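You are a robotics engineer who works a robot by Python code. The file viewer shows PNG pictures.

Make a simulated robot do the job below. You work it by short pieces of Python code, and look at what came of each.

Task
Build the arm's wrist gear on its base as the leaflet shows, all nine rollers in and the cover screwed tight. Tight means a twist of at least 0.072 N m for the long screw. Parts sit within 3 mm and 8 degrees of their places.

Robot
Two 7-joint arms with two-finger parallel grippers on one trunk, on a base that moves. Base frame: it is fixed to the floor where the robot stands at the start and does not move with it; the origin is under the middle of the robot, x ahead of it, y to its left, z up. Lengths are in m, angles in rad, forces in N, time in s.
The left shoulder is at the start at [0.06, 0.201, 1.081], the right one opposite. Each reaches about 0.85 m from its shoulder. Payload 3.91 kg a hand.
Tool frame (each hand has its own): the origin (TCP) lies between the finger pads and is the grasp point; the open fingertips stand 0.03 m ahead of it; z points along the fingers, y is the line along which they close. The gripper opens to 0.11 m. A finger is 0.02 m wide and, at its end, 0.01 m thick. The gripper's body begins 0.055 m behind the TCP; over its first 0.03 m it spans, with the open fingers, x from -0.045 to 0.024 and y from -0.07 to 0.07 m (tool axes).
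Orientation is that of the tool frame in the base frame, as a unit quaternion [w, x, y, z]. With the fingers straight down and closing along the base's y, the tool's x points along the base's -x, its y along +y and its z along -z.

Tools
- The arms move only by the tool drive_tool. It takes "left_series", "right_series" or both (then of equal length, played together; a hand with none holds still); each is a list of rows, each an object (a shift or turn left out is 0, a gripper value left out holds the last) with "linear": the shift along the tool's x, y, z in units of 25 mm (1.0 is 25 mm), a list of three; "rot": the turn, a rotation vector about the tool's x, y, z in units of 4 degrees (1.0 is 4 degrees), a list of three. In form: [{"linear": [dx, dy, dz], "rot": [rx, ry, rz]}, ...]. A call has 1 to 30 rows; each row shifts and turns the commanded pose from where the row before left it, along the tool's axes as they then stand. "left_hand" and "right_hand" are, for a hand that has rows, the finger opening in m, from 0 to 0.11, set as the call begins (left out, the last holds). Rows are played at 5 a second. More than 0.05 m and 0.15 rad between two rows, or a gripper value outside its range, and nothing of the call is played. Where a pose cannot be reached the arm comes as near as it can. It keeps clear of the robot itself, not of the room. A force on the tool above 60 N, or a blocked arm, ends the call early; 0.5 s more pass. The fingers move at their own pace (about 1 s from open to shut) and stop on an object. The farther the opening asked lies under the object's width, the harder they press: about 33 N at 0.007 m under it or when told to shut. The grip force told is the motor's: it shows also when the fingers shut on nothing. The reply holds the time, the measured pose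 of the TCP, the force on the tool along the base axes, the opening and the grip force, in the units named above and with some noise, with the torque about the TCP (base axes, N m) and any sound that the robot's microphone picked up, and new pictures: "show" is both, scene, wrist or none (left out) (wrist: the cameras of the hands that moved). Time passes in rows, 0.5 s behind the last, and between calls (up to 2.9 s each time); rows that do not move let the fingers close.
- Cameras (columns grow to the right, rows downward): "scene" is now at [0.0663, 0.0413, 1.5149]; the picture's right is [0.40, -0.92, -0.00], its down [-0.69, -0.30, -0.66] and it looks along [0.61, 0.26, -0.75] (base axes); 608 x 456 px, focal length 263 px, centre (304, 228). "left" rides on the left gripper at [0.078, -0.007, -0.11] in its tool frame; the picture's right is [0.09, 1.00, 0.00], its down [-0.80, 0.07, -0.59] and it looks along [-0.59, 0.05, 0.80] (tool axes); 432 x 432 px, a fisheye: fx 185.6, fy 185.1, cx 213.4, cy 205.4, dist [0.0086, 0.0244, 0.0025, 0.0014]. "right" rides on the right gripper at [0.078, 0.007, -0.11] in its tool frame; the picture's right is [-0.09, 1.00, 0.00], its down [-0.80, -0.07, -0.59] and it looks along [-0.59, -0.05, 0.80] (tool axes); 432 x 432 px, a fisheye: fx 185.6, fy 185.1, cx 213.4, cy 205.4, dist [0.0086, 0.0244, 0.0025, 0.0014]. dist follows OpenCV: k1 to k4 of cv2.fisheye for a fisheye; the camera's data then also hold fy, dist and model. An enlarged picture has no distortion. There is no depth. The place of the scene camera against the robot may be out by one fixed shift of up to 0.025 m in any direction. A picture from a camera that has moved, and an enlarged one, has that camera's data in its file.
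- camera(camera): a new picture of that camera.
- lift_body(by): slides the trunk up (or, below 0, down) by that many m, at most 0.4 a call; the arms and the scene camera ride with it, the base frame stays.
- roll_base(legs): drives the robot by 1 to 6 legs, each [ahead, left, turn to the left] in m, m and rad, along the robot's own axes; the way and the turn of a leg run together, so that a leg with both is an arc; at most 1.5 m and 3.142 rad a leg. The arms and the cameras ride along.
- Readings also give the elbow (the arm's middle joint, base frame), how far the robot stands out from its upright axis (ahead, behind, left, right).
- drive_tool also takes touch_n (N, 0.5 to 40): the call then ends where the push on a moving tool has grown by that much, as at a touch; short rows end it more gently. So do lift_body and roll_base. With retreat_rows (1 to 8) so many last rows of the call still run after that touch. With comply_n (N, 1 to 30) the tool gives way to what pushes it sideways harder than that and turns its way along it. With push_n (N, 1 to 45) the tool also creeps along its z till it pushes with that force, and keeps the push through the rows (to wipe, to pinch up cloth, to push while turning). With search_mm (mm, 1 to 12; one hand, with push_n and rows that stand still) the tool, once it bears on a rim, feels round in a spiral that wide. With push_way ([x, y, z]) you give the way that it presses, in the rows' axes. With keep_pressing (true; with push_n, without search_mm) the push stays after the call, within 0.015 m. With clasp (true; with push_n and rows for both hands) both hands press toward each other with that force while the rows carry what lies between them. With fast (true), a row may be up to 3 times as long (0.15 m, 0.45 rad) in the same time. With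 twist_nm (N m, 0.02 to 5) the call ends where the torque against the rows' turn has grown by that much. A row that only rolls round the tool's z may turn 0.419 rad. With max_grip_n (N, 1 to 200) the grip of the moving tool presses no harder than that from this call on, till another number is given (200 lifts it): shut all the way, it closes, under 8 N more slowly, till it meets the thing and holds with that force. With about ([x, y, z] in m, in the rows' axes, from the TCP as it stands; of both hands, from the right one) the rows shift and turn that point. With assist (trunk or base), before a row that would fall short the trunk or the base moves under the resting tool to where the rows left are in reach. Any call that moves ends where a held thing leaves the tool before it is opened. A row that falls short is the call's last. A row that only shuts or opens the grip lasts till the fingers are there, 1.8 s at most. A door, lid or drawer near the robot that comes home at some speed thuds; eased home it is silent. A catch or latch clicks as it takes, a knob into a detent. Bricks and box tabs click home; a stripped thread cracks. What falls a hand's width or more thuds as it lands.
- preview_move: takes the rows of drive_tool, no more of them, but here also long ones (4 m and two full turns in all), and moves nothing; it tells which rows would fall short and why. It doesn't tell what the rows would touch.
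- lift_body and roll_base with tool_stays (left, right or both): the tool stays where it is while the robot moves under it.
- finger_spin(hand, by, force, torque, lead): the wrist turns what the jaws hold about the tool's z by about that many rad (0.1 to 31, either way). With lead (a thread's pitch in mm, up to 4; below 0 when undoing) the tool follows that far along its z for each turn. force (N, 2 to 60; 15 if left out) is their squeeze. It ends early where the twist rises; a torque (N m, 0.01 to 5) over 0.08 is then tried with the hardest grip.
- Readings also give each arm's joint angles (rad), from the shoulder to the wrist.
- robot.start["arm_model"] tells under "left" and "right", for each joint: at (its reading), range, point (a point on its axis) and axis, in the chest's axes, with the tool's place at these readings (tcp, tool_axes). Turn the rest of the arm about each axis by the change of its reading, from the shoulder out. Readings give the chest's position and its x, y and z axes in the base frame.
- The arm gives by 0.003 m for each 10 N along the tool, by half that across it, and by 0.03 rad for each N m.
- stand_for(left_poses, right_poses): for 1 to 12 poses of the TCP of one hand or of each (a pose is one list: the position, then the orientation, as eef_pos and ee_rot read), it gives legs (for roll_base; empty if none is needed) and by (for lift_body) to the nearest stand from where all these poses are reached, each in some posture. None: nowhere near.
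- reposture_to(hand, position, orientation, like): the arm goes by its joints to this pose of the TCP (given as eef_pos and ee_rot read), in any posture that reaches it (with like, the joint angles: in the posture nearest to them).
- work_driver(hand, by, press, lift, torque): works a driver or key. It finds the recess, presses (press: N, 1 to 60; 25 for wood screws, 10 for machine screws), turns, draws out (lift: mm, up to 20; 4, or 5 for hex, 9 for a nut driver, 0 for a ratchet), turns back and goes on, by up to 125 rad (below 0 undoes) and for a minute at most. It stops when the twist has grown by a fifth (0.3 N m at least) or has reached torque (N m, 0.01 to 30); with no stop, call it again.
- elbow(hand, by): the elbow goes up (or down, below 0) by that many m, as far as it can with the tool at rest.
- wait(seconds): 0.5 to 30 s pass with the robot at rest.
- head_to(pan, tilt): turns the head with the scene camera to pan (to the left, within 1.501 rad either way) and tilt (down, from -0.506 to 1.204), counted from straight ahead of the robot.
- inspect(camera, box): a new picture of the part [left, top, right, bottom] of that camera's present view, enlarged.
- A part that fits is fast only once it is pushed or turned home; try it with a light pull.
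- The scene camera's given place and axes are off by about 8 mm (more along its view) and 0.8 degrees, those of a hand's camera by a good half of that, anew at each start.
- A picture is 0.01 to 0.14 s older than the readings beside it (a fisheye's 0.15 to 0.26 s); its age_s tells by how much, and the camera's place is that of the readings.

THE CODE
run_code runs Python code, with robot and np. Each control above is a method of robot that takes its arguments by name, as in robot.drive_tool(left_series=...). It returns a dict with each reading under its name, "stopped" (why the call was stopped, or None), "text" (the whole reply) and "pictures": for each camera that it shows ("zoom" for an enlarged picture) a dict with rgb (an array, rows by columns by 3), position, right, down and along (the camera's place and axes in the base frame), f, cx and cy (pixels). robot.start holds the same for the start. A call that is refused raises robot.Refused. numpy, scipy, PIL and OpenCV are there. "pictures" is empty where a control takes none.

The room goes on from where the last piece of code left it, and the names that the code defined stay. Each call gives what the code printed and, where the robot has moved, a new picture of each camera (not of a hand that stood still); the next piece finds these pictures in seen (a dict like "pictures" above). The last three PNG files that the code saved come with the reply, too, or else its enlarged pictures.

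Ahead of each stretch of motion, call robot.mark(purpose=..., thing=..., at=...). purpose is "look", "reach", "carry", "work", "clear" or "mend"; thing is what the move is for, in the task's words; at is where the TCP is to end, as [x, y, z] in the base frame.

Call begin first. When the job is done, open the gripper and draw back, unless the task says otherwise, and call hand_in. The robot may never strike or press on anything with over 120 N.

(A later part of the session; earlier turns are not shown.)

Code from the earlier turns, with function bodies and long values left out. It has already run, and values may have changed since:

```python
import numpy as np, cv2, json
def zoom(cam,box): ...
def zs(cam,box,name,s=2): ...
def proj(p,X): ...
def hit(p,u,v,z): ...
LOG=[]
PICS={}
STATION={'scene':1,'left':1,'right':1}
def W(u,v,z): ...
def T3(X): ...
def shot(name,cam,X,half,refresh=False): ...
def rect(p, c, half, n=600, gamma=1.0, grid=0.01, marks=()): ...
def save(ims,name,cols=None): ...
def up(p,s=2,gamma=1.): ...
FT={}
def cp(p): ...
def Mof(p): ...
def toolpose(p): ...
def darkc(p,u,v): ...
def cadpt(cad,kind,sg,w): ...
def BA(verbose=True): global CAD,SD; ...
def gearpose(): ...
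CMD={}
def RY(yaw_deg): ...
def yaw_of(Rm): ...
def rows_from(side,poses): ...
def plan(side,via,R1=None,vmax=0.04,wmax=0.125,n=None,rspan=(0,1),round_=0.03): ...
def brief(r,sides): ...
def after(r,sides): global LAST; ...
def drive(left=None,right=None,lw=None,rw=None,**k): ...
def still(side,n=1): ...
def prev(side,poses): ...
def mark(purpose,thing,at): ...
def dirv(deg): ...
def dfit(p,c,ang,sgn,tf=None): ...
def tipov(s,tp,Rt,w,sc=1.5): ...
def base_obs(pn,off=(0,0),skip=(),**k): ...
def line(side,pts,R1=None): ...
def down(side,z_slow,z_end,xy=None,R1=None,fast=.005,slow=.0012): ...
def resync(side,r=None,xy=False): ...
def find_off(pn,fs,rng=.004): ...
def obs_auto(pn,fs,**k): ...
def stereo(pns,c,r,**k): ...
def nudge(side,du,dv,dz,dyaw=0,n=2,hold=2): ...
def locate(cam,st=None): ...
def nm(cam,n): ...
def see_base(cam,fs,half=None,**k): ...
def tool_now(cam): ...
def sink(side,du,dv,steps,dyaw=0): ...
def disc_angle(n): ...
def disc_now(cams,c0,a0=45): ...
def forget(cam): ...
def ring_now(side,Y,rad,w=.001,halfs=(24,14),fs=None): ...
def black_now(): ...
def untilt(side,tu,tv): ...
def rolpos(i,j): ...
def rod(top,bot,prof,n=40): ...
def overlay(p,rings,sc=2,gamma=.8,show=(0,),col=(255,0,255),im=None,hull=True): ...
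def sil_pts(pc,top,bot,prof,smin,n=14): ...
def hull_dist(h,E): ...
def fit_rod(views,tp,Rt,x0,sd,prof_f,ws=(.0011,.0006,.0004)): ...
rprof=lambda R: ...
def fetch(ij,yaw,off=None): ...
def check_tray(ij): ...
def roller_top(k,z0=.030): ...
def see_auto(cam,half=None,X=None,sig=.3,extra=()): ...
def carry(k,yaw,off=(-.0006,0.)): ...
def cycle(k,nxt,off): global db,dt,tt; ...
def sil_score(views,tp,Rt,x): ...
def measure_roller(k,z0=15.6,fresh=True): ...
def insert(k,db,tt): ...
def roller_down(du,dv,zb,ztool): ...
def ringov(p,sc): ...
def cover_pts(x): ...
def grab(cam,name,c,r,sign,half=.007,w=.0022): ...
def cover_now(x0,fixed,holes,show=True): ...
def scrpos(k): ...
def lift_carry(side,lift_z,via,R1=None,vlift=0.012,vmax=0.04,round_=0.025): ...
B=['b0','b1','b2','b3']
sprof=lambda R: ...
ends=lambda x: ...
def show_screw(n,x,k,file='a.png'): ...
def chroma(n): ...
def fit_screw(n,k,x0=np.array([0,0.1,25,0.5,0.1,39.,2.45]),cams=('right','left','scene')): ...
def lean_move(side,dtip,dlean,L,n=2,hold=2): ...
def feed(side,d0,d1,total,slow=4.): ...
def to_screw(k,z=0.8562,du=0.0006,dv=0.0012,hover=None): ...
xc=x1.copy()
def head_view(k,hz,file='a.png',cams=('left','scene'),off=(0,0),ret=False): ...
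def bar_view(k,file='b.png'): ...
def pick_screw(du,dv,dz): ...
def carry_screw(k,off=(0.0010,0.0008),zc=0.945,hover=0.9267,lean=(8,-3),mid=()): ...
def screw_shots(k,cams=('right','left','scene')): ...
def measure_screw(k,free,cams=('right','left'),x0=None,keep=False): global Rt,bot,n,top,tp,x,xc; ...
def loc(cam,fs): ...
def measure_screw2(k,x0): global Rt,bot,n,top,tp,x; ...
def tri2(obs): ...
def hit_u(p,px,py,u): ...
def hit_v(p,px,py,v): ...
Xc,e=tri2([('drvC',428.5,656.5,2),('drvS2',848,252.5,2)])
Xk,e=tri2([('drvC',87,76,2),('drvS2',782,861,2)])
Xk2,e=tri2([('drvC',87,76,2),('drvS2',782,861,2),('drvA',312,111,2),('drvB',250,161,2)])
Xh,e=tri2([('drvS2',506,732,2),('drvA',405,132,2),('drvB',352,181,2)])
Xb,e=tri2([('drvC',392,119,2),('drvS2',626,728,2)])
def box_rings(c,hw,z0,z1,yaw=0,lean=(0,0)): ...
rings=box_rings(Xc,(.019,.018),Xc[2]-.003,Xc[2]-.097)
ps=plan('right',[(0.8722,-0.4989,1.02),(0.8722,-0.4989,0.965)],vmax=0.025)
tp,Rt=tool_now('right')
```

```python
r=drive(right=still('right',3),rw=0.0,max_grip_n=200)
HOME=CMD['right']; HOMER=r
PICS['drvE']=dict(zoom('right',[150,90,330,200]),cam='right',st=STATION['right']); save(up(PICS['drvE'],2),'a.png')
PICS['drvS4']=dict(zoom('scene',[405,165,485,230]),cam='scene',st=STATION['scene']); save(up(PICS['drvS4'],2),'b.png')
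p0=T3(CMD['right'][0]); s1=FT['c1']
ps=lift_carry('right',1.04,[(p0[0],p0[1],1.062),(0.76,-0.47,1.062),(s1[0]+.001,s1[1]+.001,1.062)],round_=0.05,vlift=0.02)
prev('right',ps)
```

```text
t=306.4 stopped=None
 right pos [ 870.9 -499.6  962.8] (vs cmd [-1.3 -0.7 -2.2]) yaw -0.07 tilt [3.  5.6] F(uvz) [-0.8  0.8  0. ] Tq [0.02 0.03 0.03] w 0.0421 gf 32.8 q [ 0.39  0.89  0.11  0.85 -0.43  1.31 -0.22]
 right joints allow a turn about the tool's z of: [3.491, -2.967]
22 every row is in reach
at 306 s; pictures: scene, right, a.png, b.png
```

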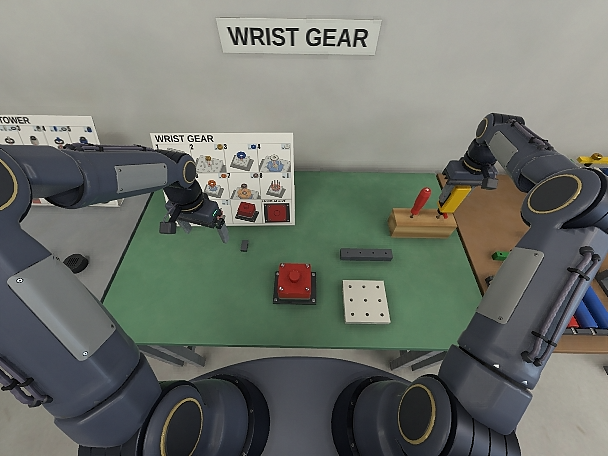

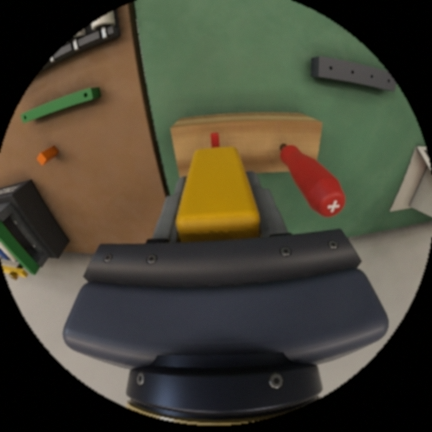

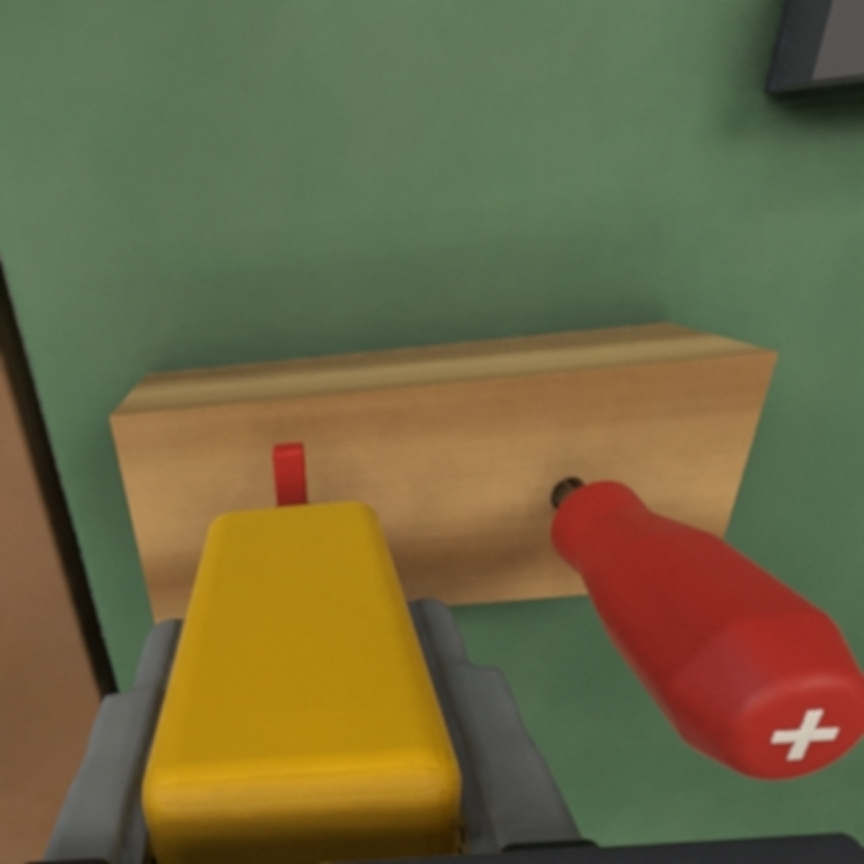

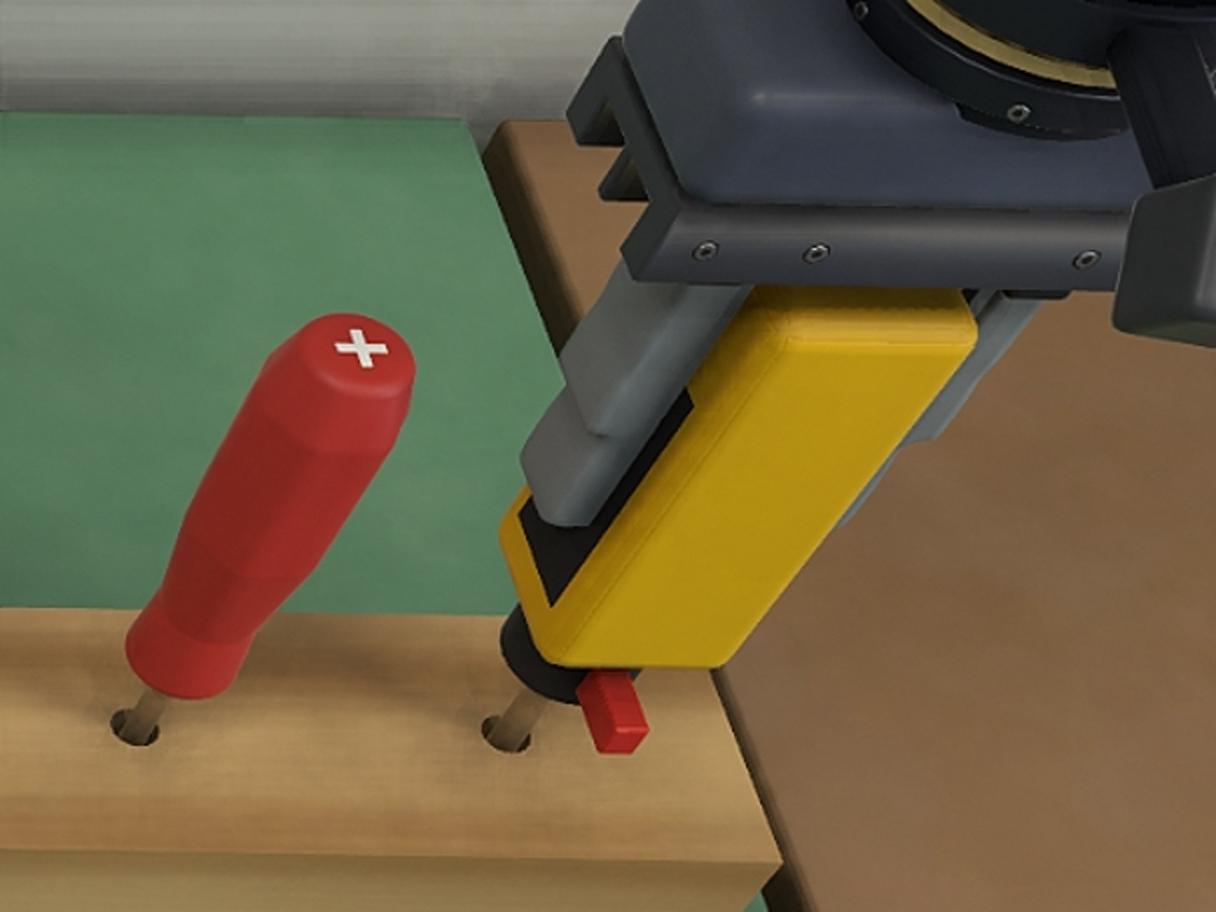

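```python
mark('carry','electric screwdriver',(s1[0]+.001,s1[1]+.001,1.03))
r=drive(right=ps+[ps[-1]]*2)
loc('left',['b0','b3']); loc('scene',B); loc('right',B)
tp,Rt=tool_now('right'); print('tool',(T3(tp)*1e3).round(2),'cmd',(T3(CMD['right'][0])*1e3).round(2),(T3(Rt[:,2])*1e3).round(1))
zs('left',[5,130,75,200],'a.png',2); zs('scene',[280,215,340,285],'b.png',1.5); zs('right',[170,100,270,200],'c.png',2)
```

```text
t=311.3 stopped=None
 right pos [ 685.4  -79.  1058.5] (vs cmd [-2.1  0.9 -3.5]) yaw -0.20 tilt [2.7 3.6] F(uvz) [ 1.5 -0.5 -3.3] Tq [ 0.02  0.   -0.08] w 0.0421 gf 32.8 q [-0.38  0.56  0.3   1.65 -0.47  1.21  0.88]
 right joints allow a turn about the tool's z of: [3.316, -4.363]
left ['b0', 'b3'] [ 0.17 -0.02  0.48  0.94  1.19 -1.4 ] rms 0.12
scene ['b0', 'b1', 'b2', 'b3'] [-0.03 -0.12  0.18 -0.09  0.02 -0.04] rms 0.71
right ['b1', 'b2'] [-0.92 -0.12 -0.45  0.33 -0.63 -0.68] rms 0.05
tool [ 686.25  -79.55 1058.92] cmd [ 687.58  -79.96 1062.  ] [    3.1     2.9 -1000. ]
at 311 s; pictures: scene, right, a.png, b.png, c.png
```

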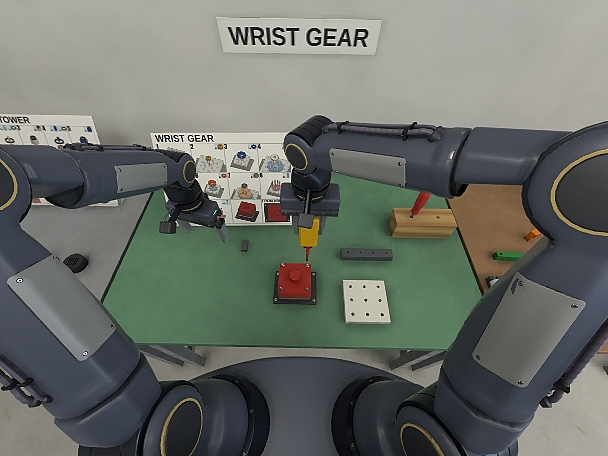

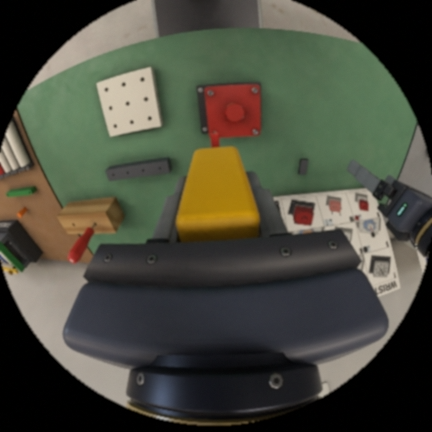

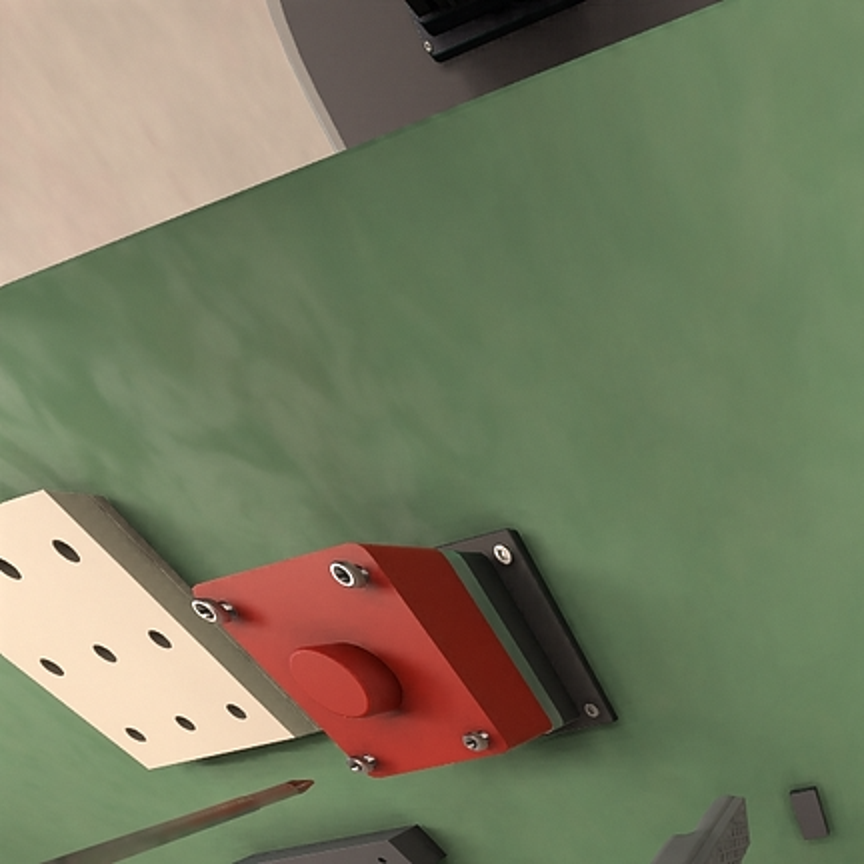

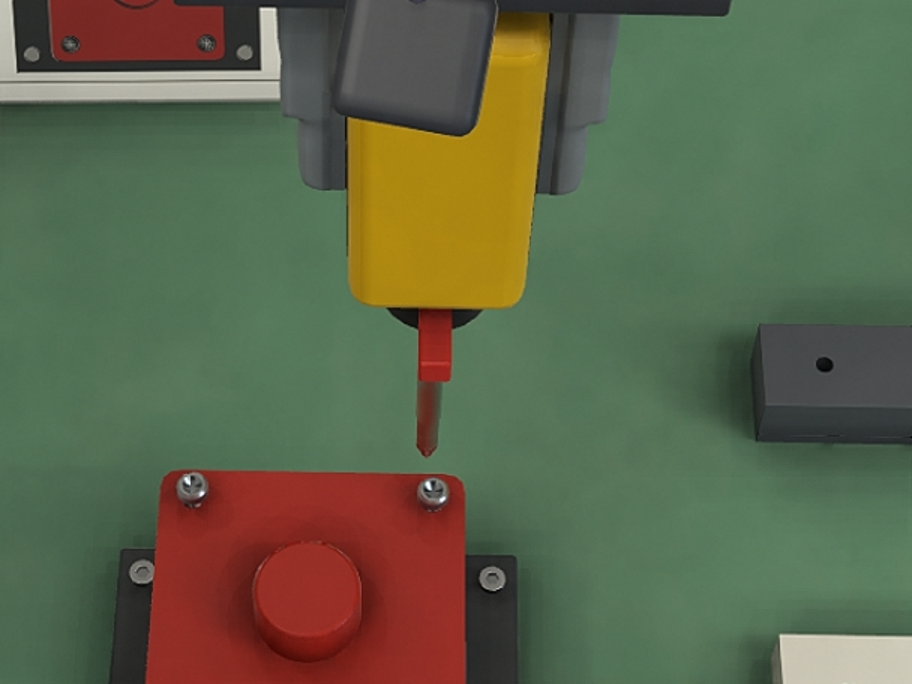

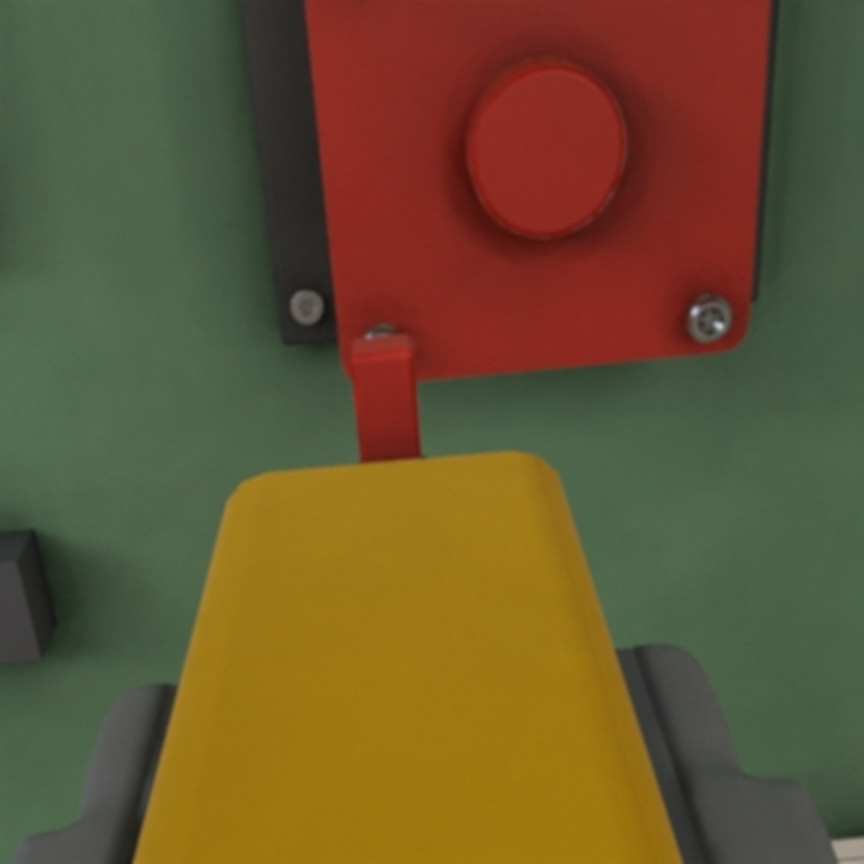

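```python
def tip_shots(X,file='a.png'):
    global nL,nS
    nL=nm('left','tip'); nS=nm('scene','tip'); shot(nL,'left',X,6); shot(nS,'scene',X,5)
    return PICS[nL],PICS[nS]
a,b=tip_shots(W(.6866,-.080,.880))
save([up(a,2),up(b,1.5)],'a.png')
print(a['f'],b['f'])
shot('bar','left',tp+Rt@np.array([0,0,.065]),9); save(up(PICS['bar'],2,.7),'b.png')
```

```text
1611.5 4212.4
Traceback (most recent call last):
  File "code129", line 8, in <module>
    shot('bar','left',tp+Rt@np.array([0,0,.065]),9); save(up(PICS['bar'],2,.7),'b.png')
    ~~~~^^^^^^^^^^^^^^^^^^^^^^^^^^^^^^^^^^^^^^^^^^^
  File "code12", line 17, in shot
    p=dict(zoom(cam,[int(round(b)) for b in box])); p['cam']=cam; p['st']=STATION[cam]; p['name']=name
           ~~~~^^^^^^^^^^^^^^^^^^^^^^^^^^^^^^^^^^
  File "code2", line 3, in zoom
    return robot.inspect(camera=cam,box=box)['pictures']['zoom']
           ~~~~~~~~~~~~~^^^^^^^^^^^^^^^^^^^^
Refused: -13 is not a number from 0 to 432
at 311 s; pictures: a.png
```

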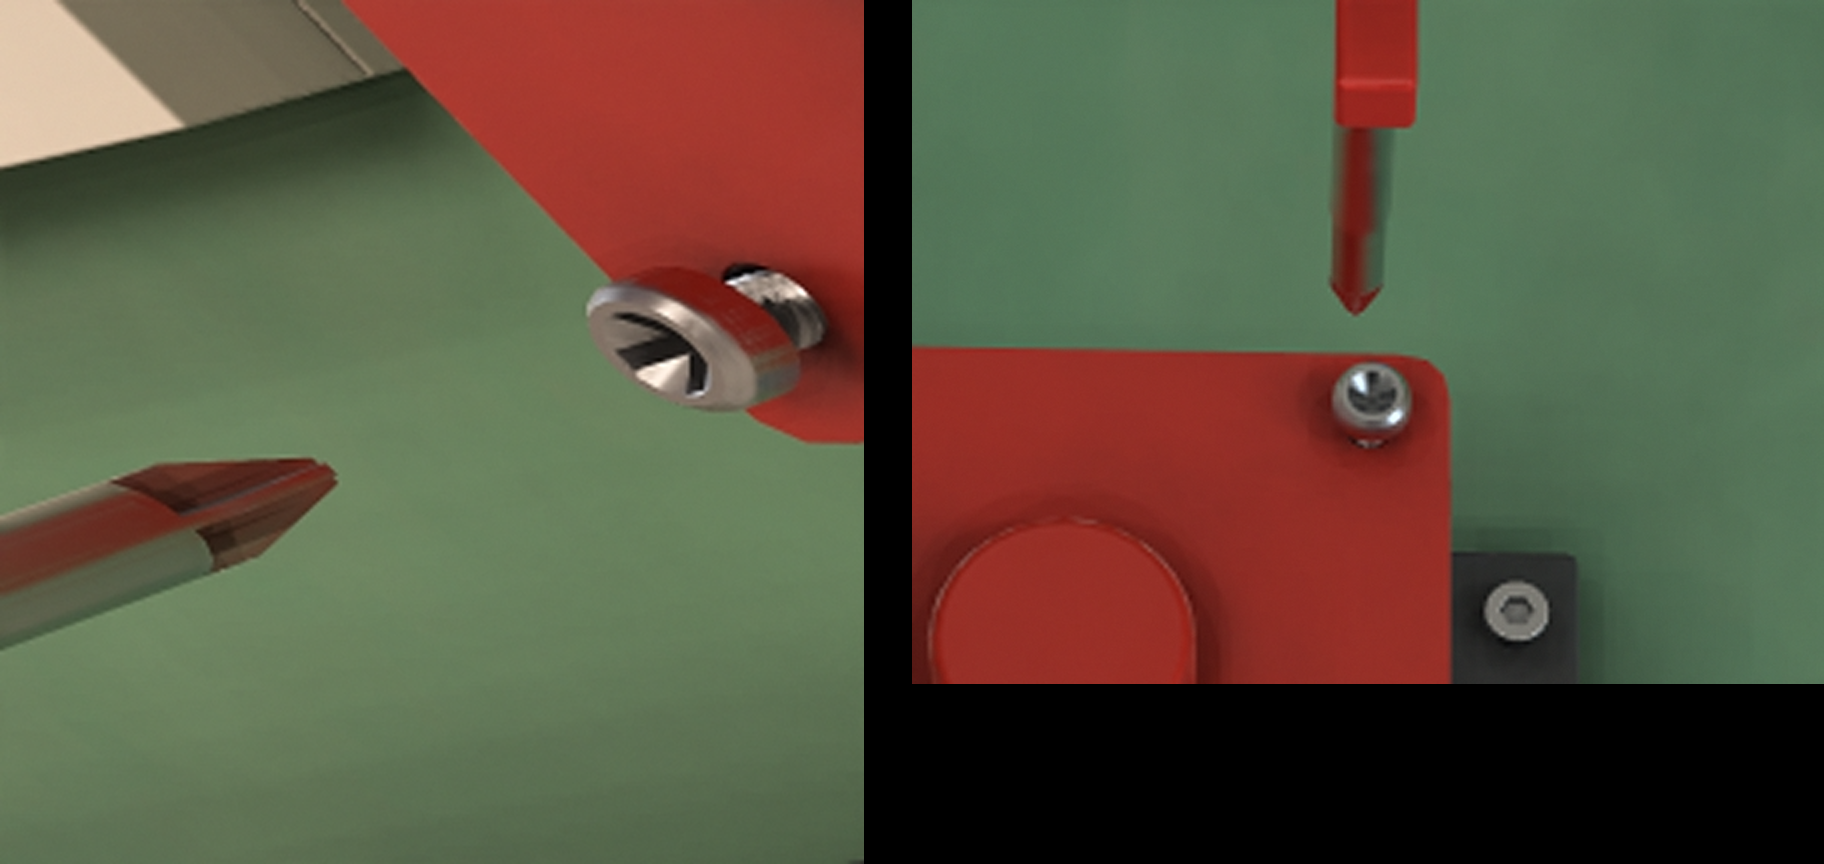

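```python
Xt,e=tri2([(nL,326,469,2),(nS,1355-912,310,1.5)]); print('tip',(Xt*1e3).round(2),e)
Xs,e=tri2([(nL,662,354,2),(nS,1372-912,391,1.5)]); print('head',(Xs*1e3).round(2),e,FT['c1']*1e3)
TIP=Rt.T@(W(*Xt)-tp); print('tip in tool frame',(TIP*1e3).round(2))
print('tip-head',((Xt-Xs)*1e3).round(2))
```

```text
tip [686.15 -78.64 886.02] [0.1 0.1]
head [686.75 -80.94 864.84] [0.1 0.1] [686.58393112 -80.96034253 820.21458212]
tip in tool frame [  0.64   0.4  172.89]
tip-head [-0.6   2.3  21.18]
at 311 s; pictures: none, as the robot has not moved
```

```python
p0=T3(CMD['right'][0]); tg=(p0[0]+.0002,p0[1]-.0013,p0[2]-.016)
mark('reach','screw',tg)
ps=plan('right',[tg],vmax=.008); r=drive(right=ps+[ps[-1]]*2)
HZ=0.8648
def aim(k,file='a.png'):
    global tp,Rt
    loc('left',['b0','b3']); loc('scene',B); loc('right',B)
    tp,Rt=tool_now('right'); print('tool',(T3(tp)*1e3).round(2),'cmd',(T3(CMD['right'][0])*1e3).round(2),(T3(Rt[:,2])*1e3).round(1))
    t=tp+Rt@TIP; h=np.r_[FT['c%d'%k][:2],HZ]; print('predicted tip-head',((T3(t)-h)*1e3).round(2))
    a,b=tip_shots(W(h[0],h[1],h[2]+.002)); ims=[]
    for p,s in ((a,2),(b,1.5)):
        im=up(p,s,.8); q=proj(cp(p),t)*s; cv2.circle(im,(int(q[0]),int(q[1])),4,(255,0,255),1,cv2.LINE_AA); ims.append(im)
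    save(ims,file); return T3(t)-h
d=aim(1)
```

```text
t=312.4 stopped=None
 right pos [ 686.7  -82.8 1043. ] (vs cmd [-1.1 -1.5 -3. ]) yaw -0.07 tilt [4.6 3.3] F(uvz) [ 0.2 -0.5 -3. ] Tq [-0.03  0.01 -0.02] w 0.0421 gf 33.1 q [-0.36  0.57  0.29  1.68 -0.48  1.16  0.88]
 right joints allow a turn about the tool's z of: [3.316, -4.363]
left ['b0', 'b3'] [ 0.05 -0.02  0.56  0.81  1.07 -1.31] rms 0.11
scene ['b0', 'b1', 'b2', 'b3'] [-0.02 -0.12  0.19 -0.08  0.02 -0.06] rms 0.69
right ['b1', 'b2'] [ 0.23 -1.49  0.6   0.87 -0.84  1.74] rms 0.28
tool [ 687.2   -82.54 1043.63] cmd [ 687.78  -81.26 1046.  ] [    2.6     2.6 -1000. ]
predicted tip-head [ 0.43 -0.72  5.94]
at 312 s; pictures: scene, right, a.png
```

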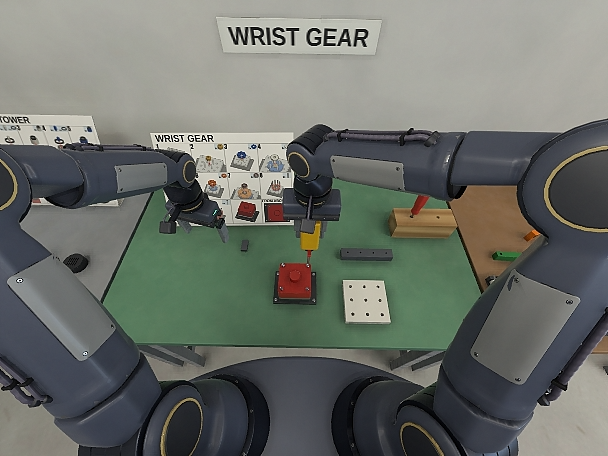

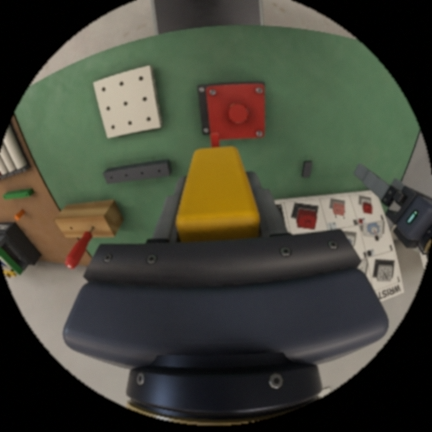

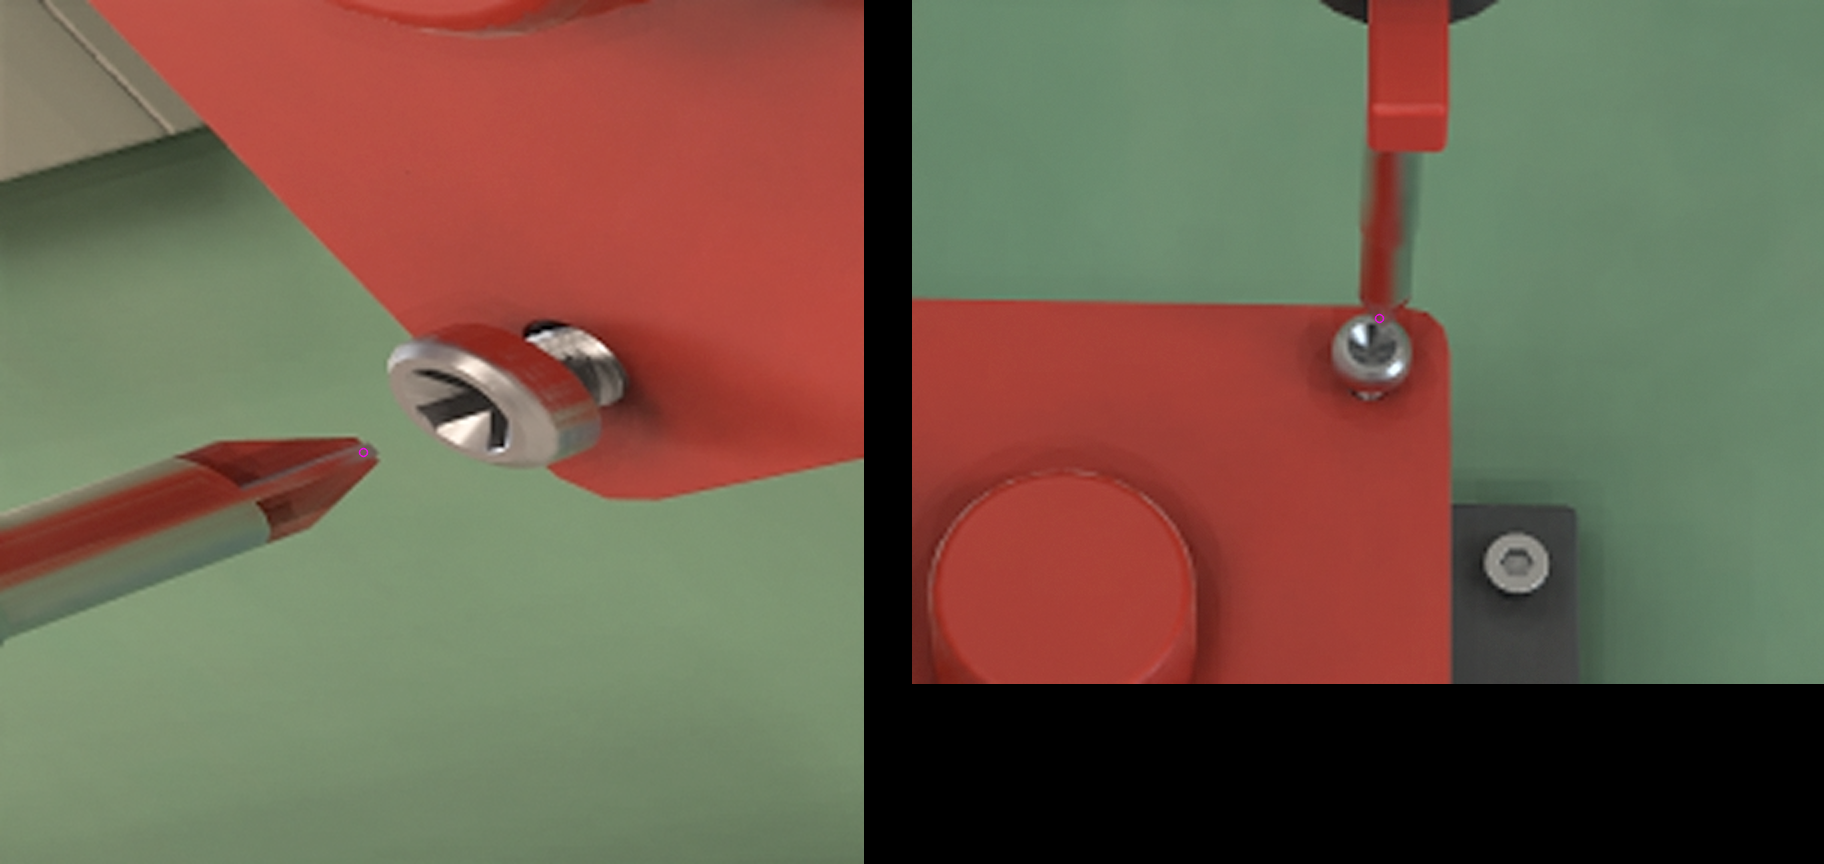

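```python
p0=T3(CMD['right'][0]); mark('work','screw',(p0[0],p0[1],p0[2]-.012))
r=robot.work_driver(hand='right',by=60,press=12,lift=6,torque=0.15); after(r,['right'])
print(r['text'])
d=aim(1)
```

```text
t=339.9 stopped=it turns freely and follows no thread
 right pos [ 684.3  -83.3 1032.9] (vs cmd [ -3.5  -2.  -13.1]) yaw 0.05 tilt [15.8  9.4] F(uvz) [-0.4 -0.2 -3.4] Tq [ 0.01 -0.   -0.03] w 0.0421 gf 32.7 q [-0.37  0.58  0.28  1.71 -0.49  1.11  0.89]
 turned: 0.0
 stopped: it turns freely and follows no thread
t: 339.9
left_eef_pos: [0.6279, 0.4243, 0.9614]
left_ee_rot: [0.001, -0.039, 0.999, -0.001]
left_ft_force: [0.3, -0.6, -0.4]
left_torque: [0.01, -0.03, 0.02]
left_grip_width: 0.0988
left_gripper_force: 0.0
left_joint angles: [0.012, 0.51, -0.056, 1.745, -0.414, 0.906, -0.07]
left_elbow: [0.3809, 0.3879, 1.3593]
right_eef_pos: [0.6724, 0.1517, 1.0329]
right_ee_rot: [0.007, -0.171, 0.985, 0.006]
right_ft_force: [-0.3, -0.3, -3.4]
right_torque: [0.01, 0.0, -0.03]
right_grip_width: 0.0421
right_gripper_force: 32.7
right_joint angles: [-0.368, 0.579, 0.276, 1.714, -0.49, 1.114, 0.892]
right_elbow: [0.5734, -0.1179, 1.3705]
trunk travel left (down, up): [-0.526, 0.064]
robot x, y, heading: [0.2778, 0.0225, 0.35]
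stands out: [0.518, 0.287, 0.369, 0.303]
chest position: [0.2766, 0.0251, 1.0824]
chest axes: [[0.9398, 0.3416, -0.0021], [-0.3416, 0.9398, -0.0005], [0.0018, 0.0012, 1.0]]
head pan, tilt: [0.0, 0.951]
turned: 0.0
stopped: it turns freely and follows no thread
left ['b0', 'b3'] [ 0.08 -0.02  0.38  0.91  1.02 -1.35] rms 0.11
scene ['b0', 'b1', 'b2', 'b3'] [-0.02 -0.12  0.2  -0.08  0.02 -0.04] rms 0.68
right ['b1', 'b2'] [ 0.49 -1.11  0.57  0.76  0.73 -0.12] rms 0.13
tool [ 684.85  -82.63 1032.59] cmd [ 687.78  -81.26 1046.  ] [  14.6    7.3 -999.9]
predicted tip-head [ 0.15 -0.01 -5.09]
at 340 s; pictures: scene, right, a.png
```

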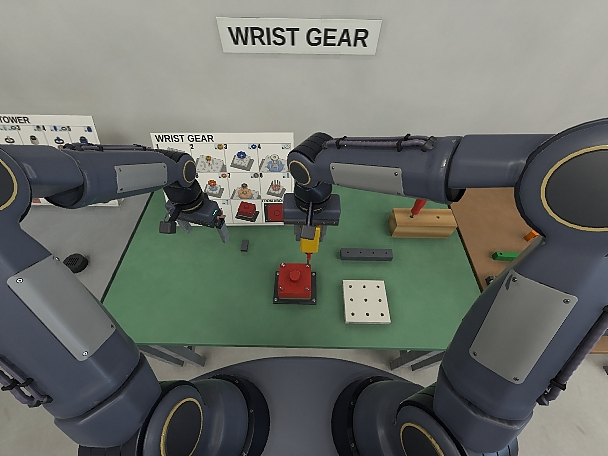

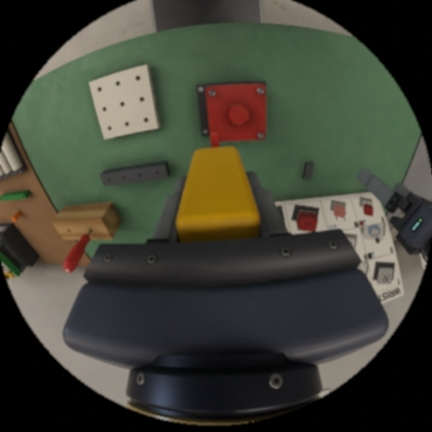

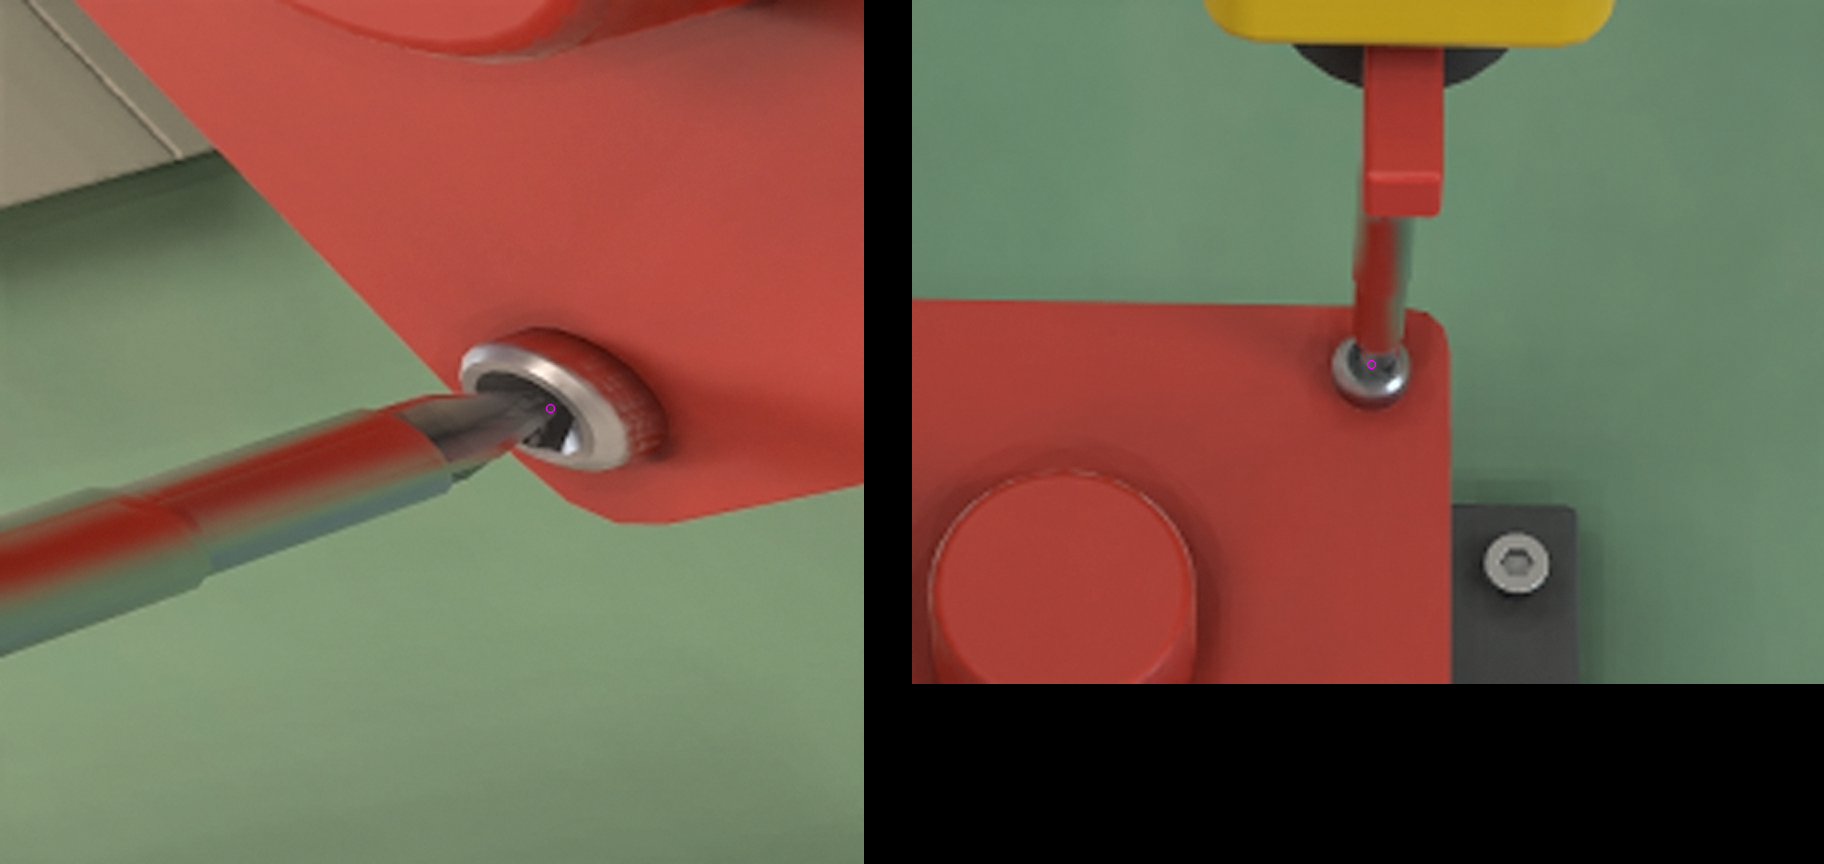

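```python
print([k for k in r if k not in ('text',)])
h=cover_pts(xc)[1]
ims=[]
for k in (1,0):
    h=cover_pts(xc)[k]; p=shot(nm('left','h%d'%k),'left',W(*(h+[0,0,.003])),3); print(p['f']); ims.append(up(p,2,.8))
save(ims,'a.png')
HP2=lambda H:[(0,.0036),(.0008,.0045),(H,.0045)]
def head_ov(k,hz,H=.004,cam='left',p=None):
    c=np.r_[FT['c%d'%k][:2],.8570+hz]; p=p or PICS[nm(cam,'h%d'%k)]
    return overlay(p,rod(W(*c),W(*c)-[0,0,H],HP2(H)),2,show=(0,2))
save([head_ov(1,.0040),head_ov(0,.0078)],'b.png')
```

```text
['stopped', 't', 'left_eef_pos', 'left_ee_rot', 'left_ft_force', 'left_torque', 'left_grip_width', 'left_gripper_force', 'left_joint angles', 'left_elbow', 'right_eef_pos', 'right_ee_rot', 'right_ft_force', 'right_torque', 'right_grip_width', 'right_gripper_force', 'right_joint angles', 'right_elbow', 'trunk travel left (down, up)', 'robot x, y, heading', 'stands out', 'chest position', 'chest axes', 'head pan, tilt', 'turned', 'pictures']
1611.5
1611.5
at 340 s; pictures: a.png, b.png
```

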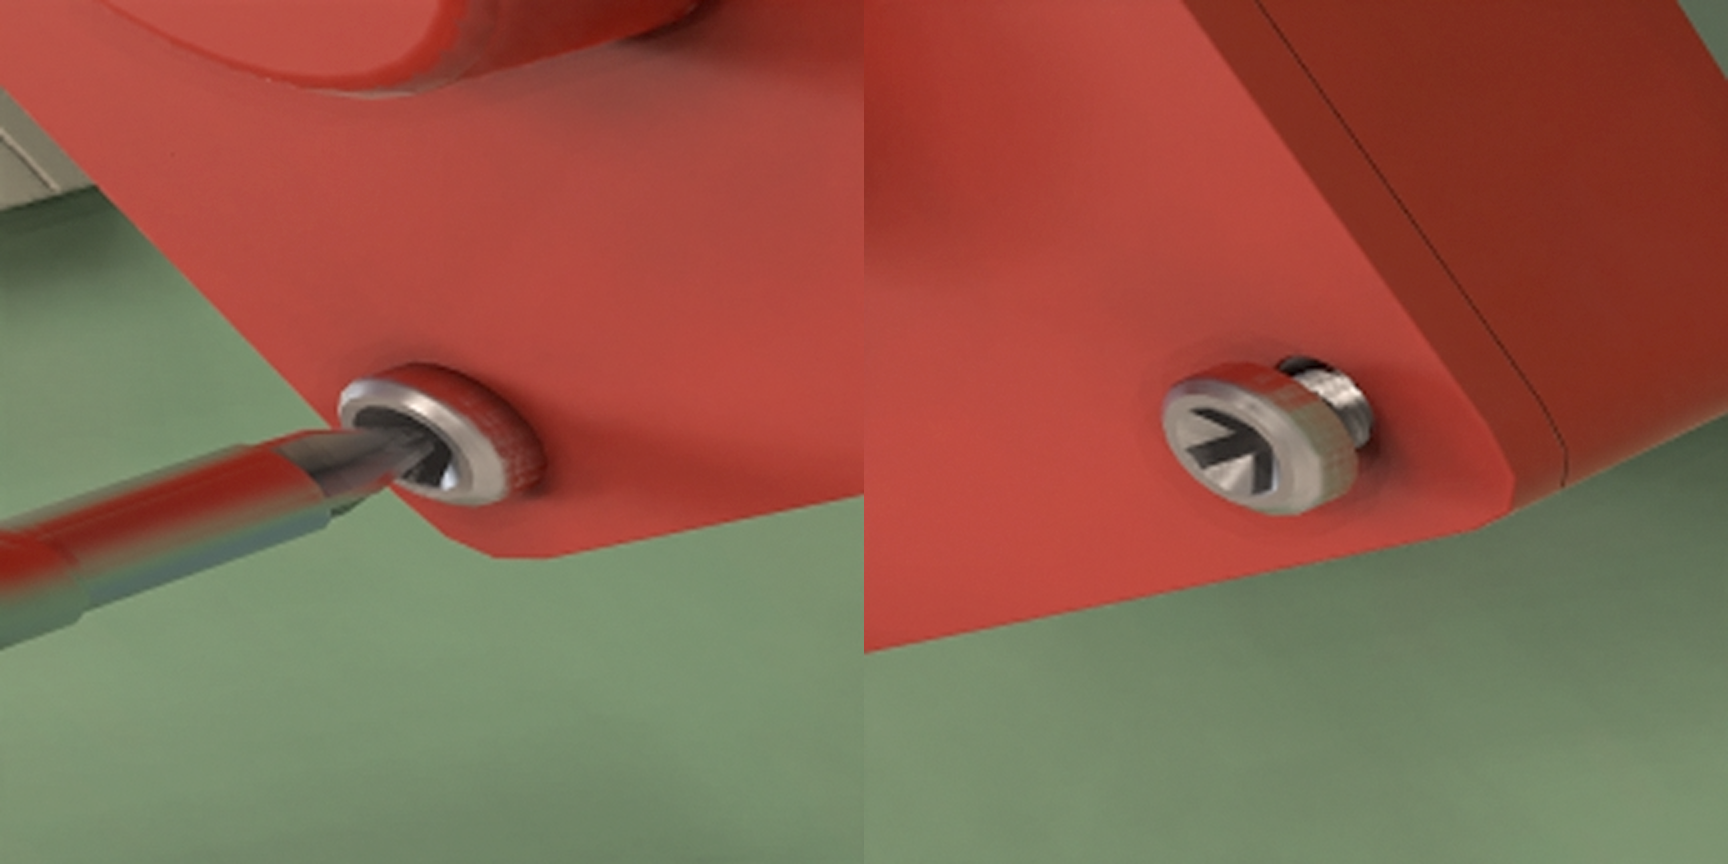

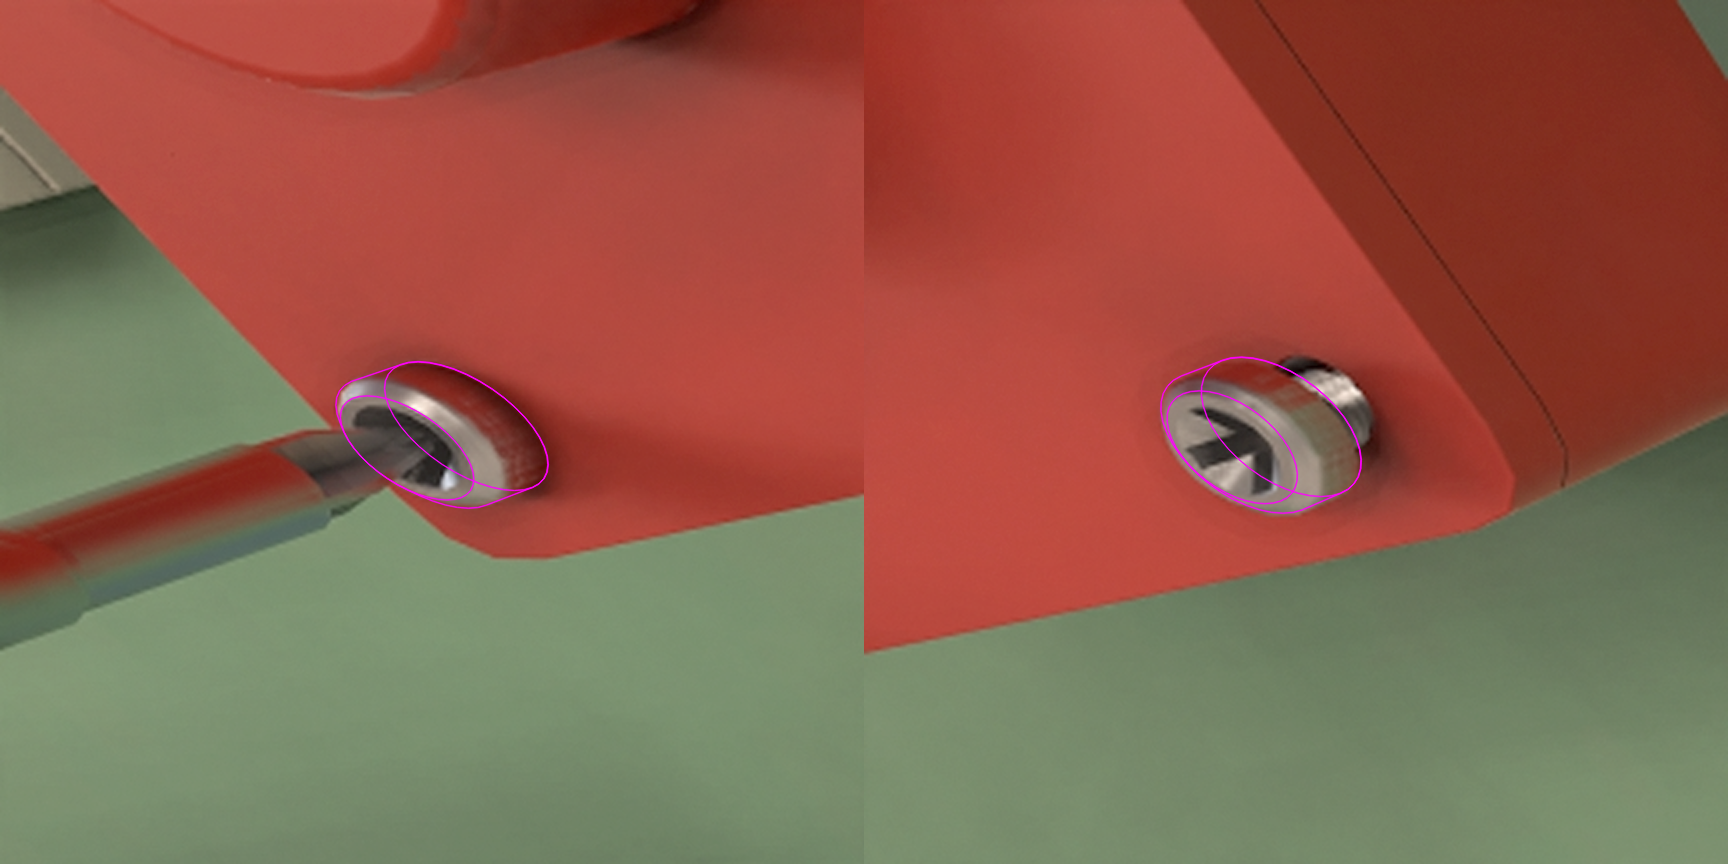

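```python
keys=set()
for l in LOG: keys|=set(l)
print(sorted(keys))
for l in LOG:
    for k in l:
        if 'sound' in k.lower() or 'hear' in k.lower() or 'micro' in k.lower(): print(l['t'],k,l[k])
q=robot.camera(camera='left'); print({k:v for k,v in q.items() if k!='pictures'})
print([k for k in robot.start]); print(robot.start.get('text','')[-1500:])
tz=np.array([l['right_torque'] for l in LOG[-40:] if 'right_torque' in l]); print(tz.mean(0),tz.std(0))
```

```text
['a touch in row 14; it went on from row 15', 'chest axes', 'chest position', 'head pan, tilt', "left joints allow a turn about the tool's z of", 'left_ee_rot', 'left_eef_pos', 'left_elbow', 'left_ft_force', 'left_grip_width', 'left_gripper_force', 'left_joint angles', 'left_mean force', 'left_torque', "right joints allow a turn about the tool's z of", 'right_ee_rot', 'right_eef_pos', 'right_elbow', 'right_ft_force', 'right_grip_width', 'right_gripper_force', 'right_joint angles', 'right_mean force', 'right_torque', 'robot x, y, heading', 'stands out', 'stopped', 'stopped in row 10 (left hand)', 'stopped in row 11 (left hand)', 'stopped in row 11 (right hand)', 'stopped in row 12 (right hand)', 'stopped in row 2 (left hand)', 'stopped in row 21 (right hand)', 'stopped in row 3 (left hand)', 't', 'text', 'the left tool went since the first touch', 'trunk travel left (down, up)', 'turned']
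{'stopped': None, 'text': 'taken', 'taken': ''}
['stopped', 'text', 't', 'left_eef_pos', 'left_ee_rot', 'left_ft_force', 'left_torque', 'left_grip_width', 'left_gripper_force', 'left_joint angles', 'left_elbow', 'right_eef_pos', 'right_ee_rot', 'right_ft_force', 'right_torque', 'right_grip_width', 'right_gripper_force', 'right_joint angles', 'right_elbow', 'trunk travel left (down, up)', 'robot x, y, heading', 'stands out', 'chest position', 'chest axes', 'head pan, tilt', 'pictures', 'arm_model']
t: 0.0
left_eef_pos: [0.4559, 0.3405, 1.0497]
left_ee_rot: [0.0, 0.0, 1.0, 0.0]
left_ft_force: [0.4, 0.3, -0.1]
left_torque: [-0.02, -0.02, 0.02]
left_grip_width: 0.1101
left_gripper_force: 0.1
left_joint angles: [0.117, 0.323, -0.077, 1.602, -0.347, 1.169, -0.059]
left_elbow: [0.1675, 0.3227, 1.3777]
right_eef_pos: [0.4382, -0.0859, 1.1189]
right_ee_rot: [0.0, 0.001, 1.0, 0.0]
right_ft_force: [0.1, 0.3, -0.3]
right_torque: [0.0, -0.02, 0.0]
right_grip_width: 0.1101
right_gripper_force: 0.2
right_joint angles: [-0.065, 0.459, 0.569, 1.56, -0.532, 1.428, 0.752]
right_elbow: [0.2055, -0.2943, 1.3678]
trunk travel left (down, up): [-0.525, 0.065]
robot x, y, heading: [0.0023, 0.0006, -0.0]
stands out: [0.501, 0.287, 0.411, 0.373]
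chest position: [0.0025, 0.0, 1.0808]
chest axes: [[1.0, 0.0, -0.0018], [0.0, 1.0, -0.0005], [0.0018, 0.0005, 1.0]]
head pan, tilt: [0.41, 0.845]
[-0.00125  0.0025   0.0005 ] [0.02238163 0.02374342 0.02489478]
at 340 s; pictures: none, as the robot has not moved
```

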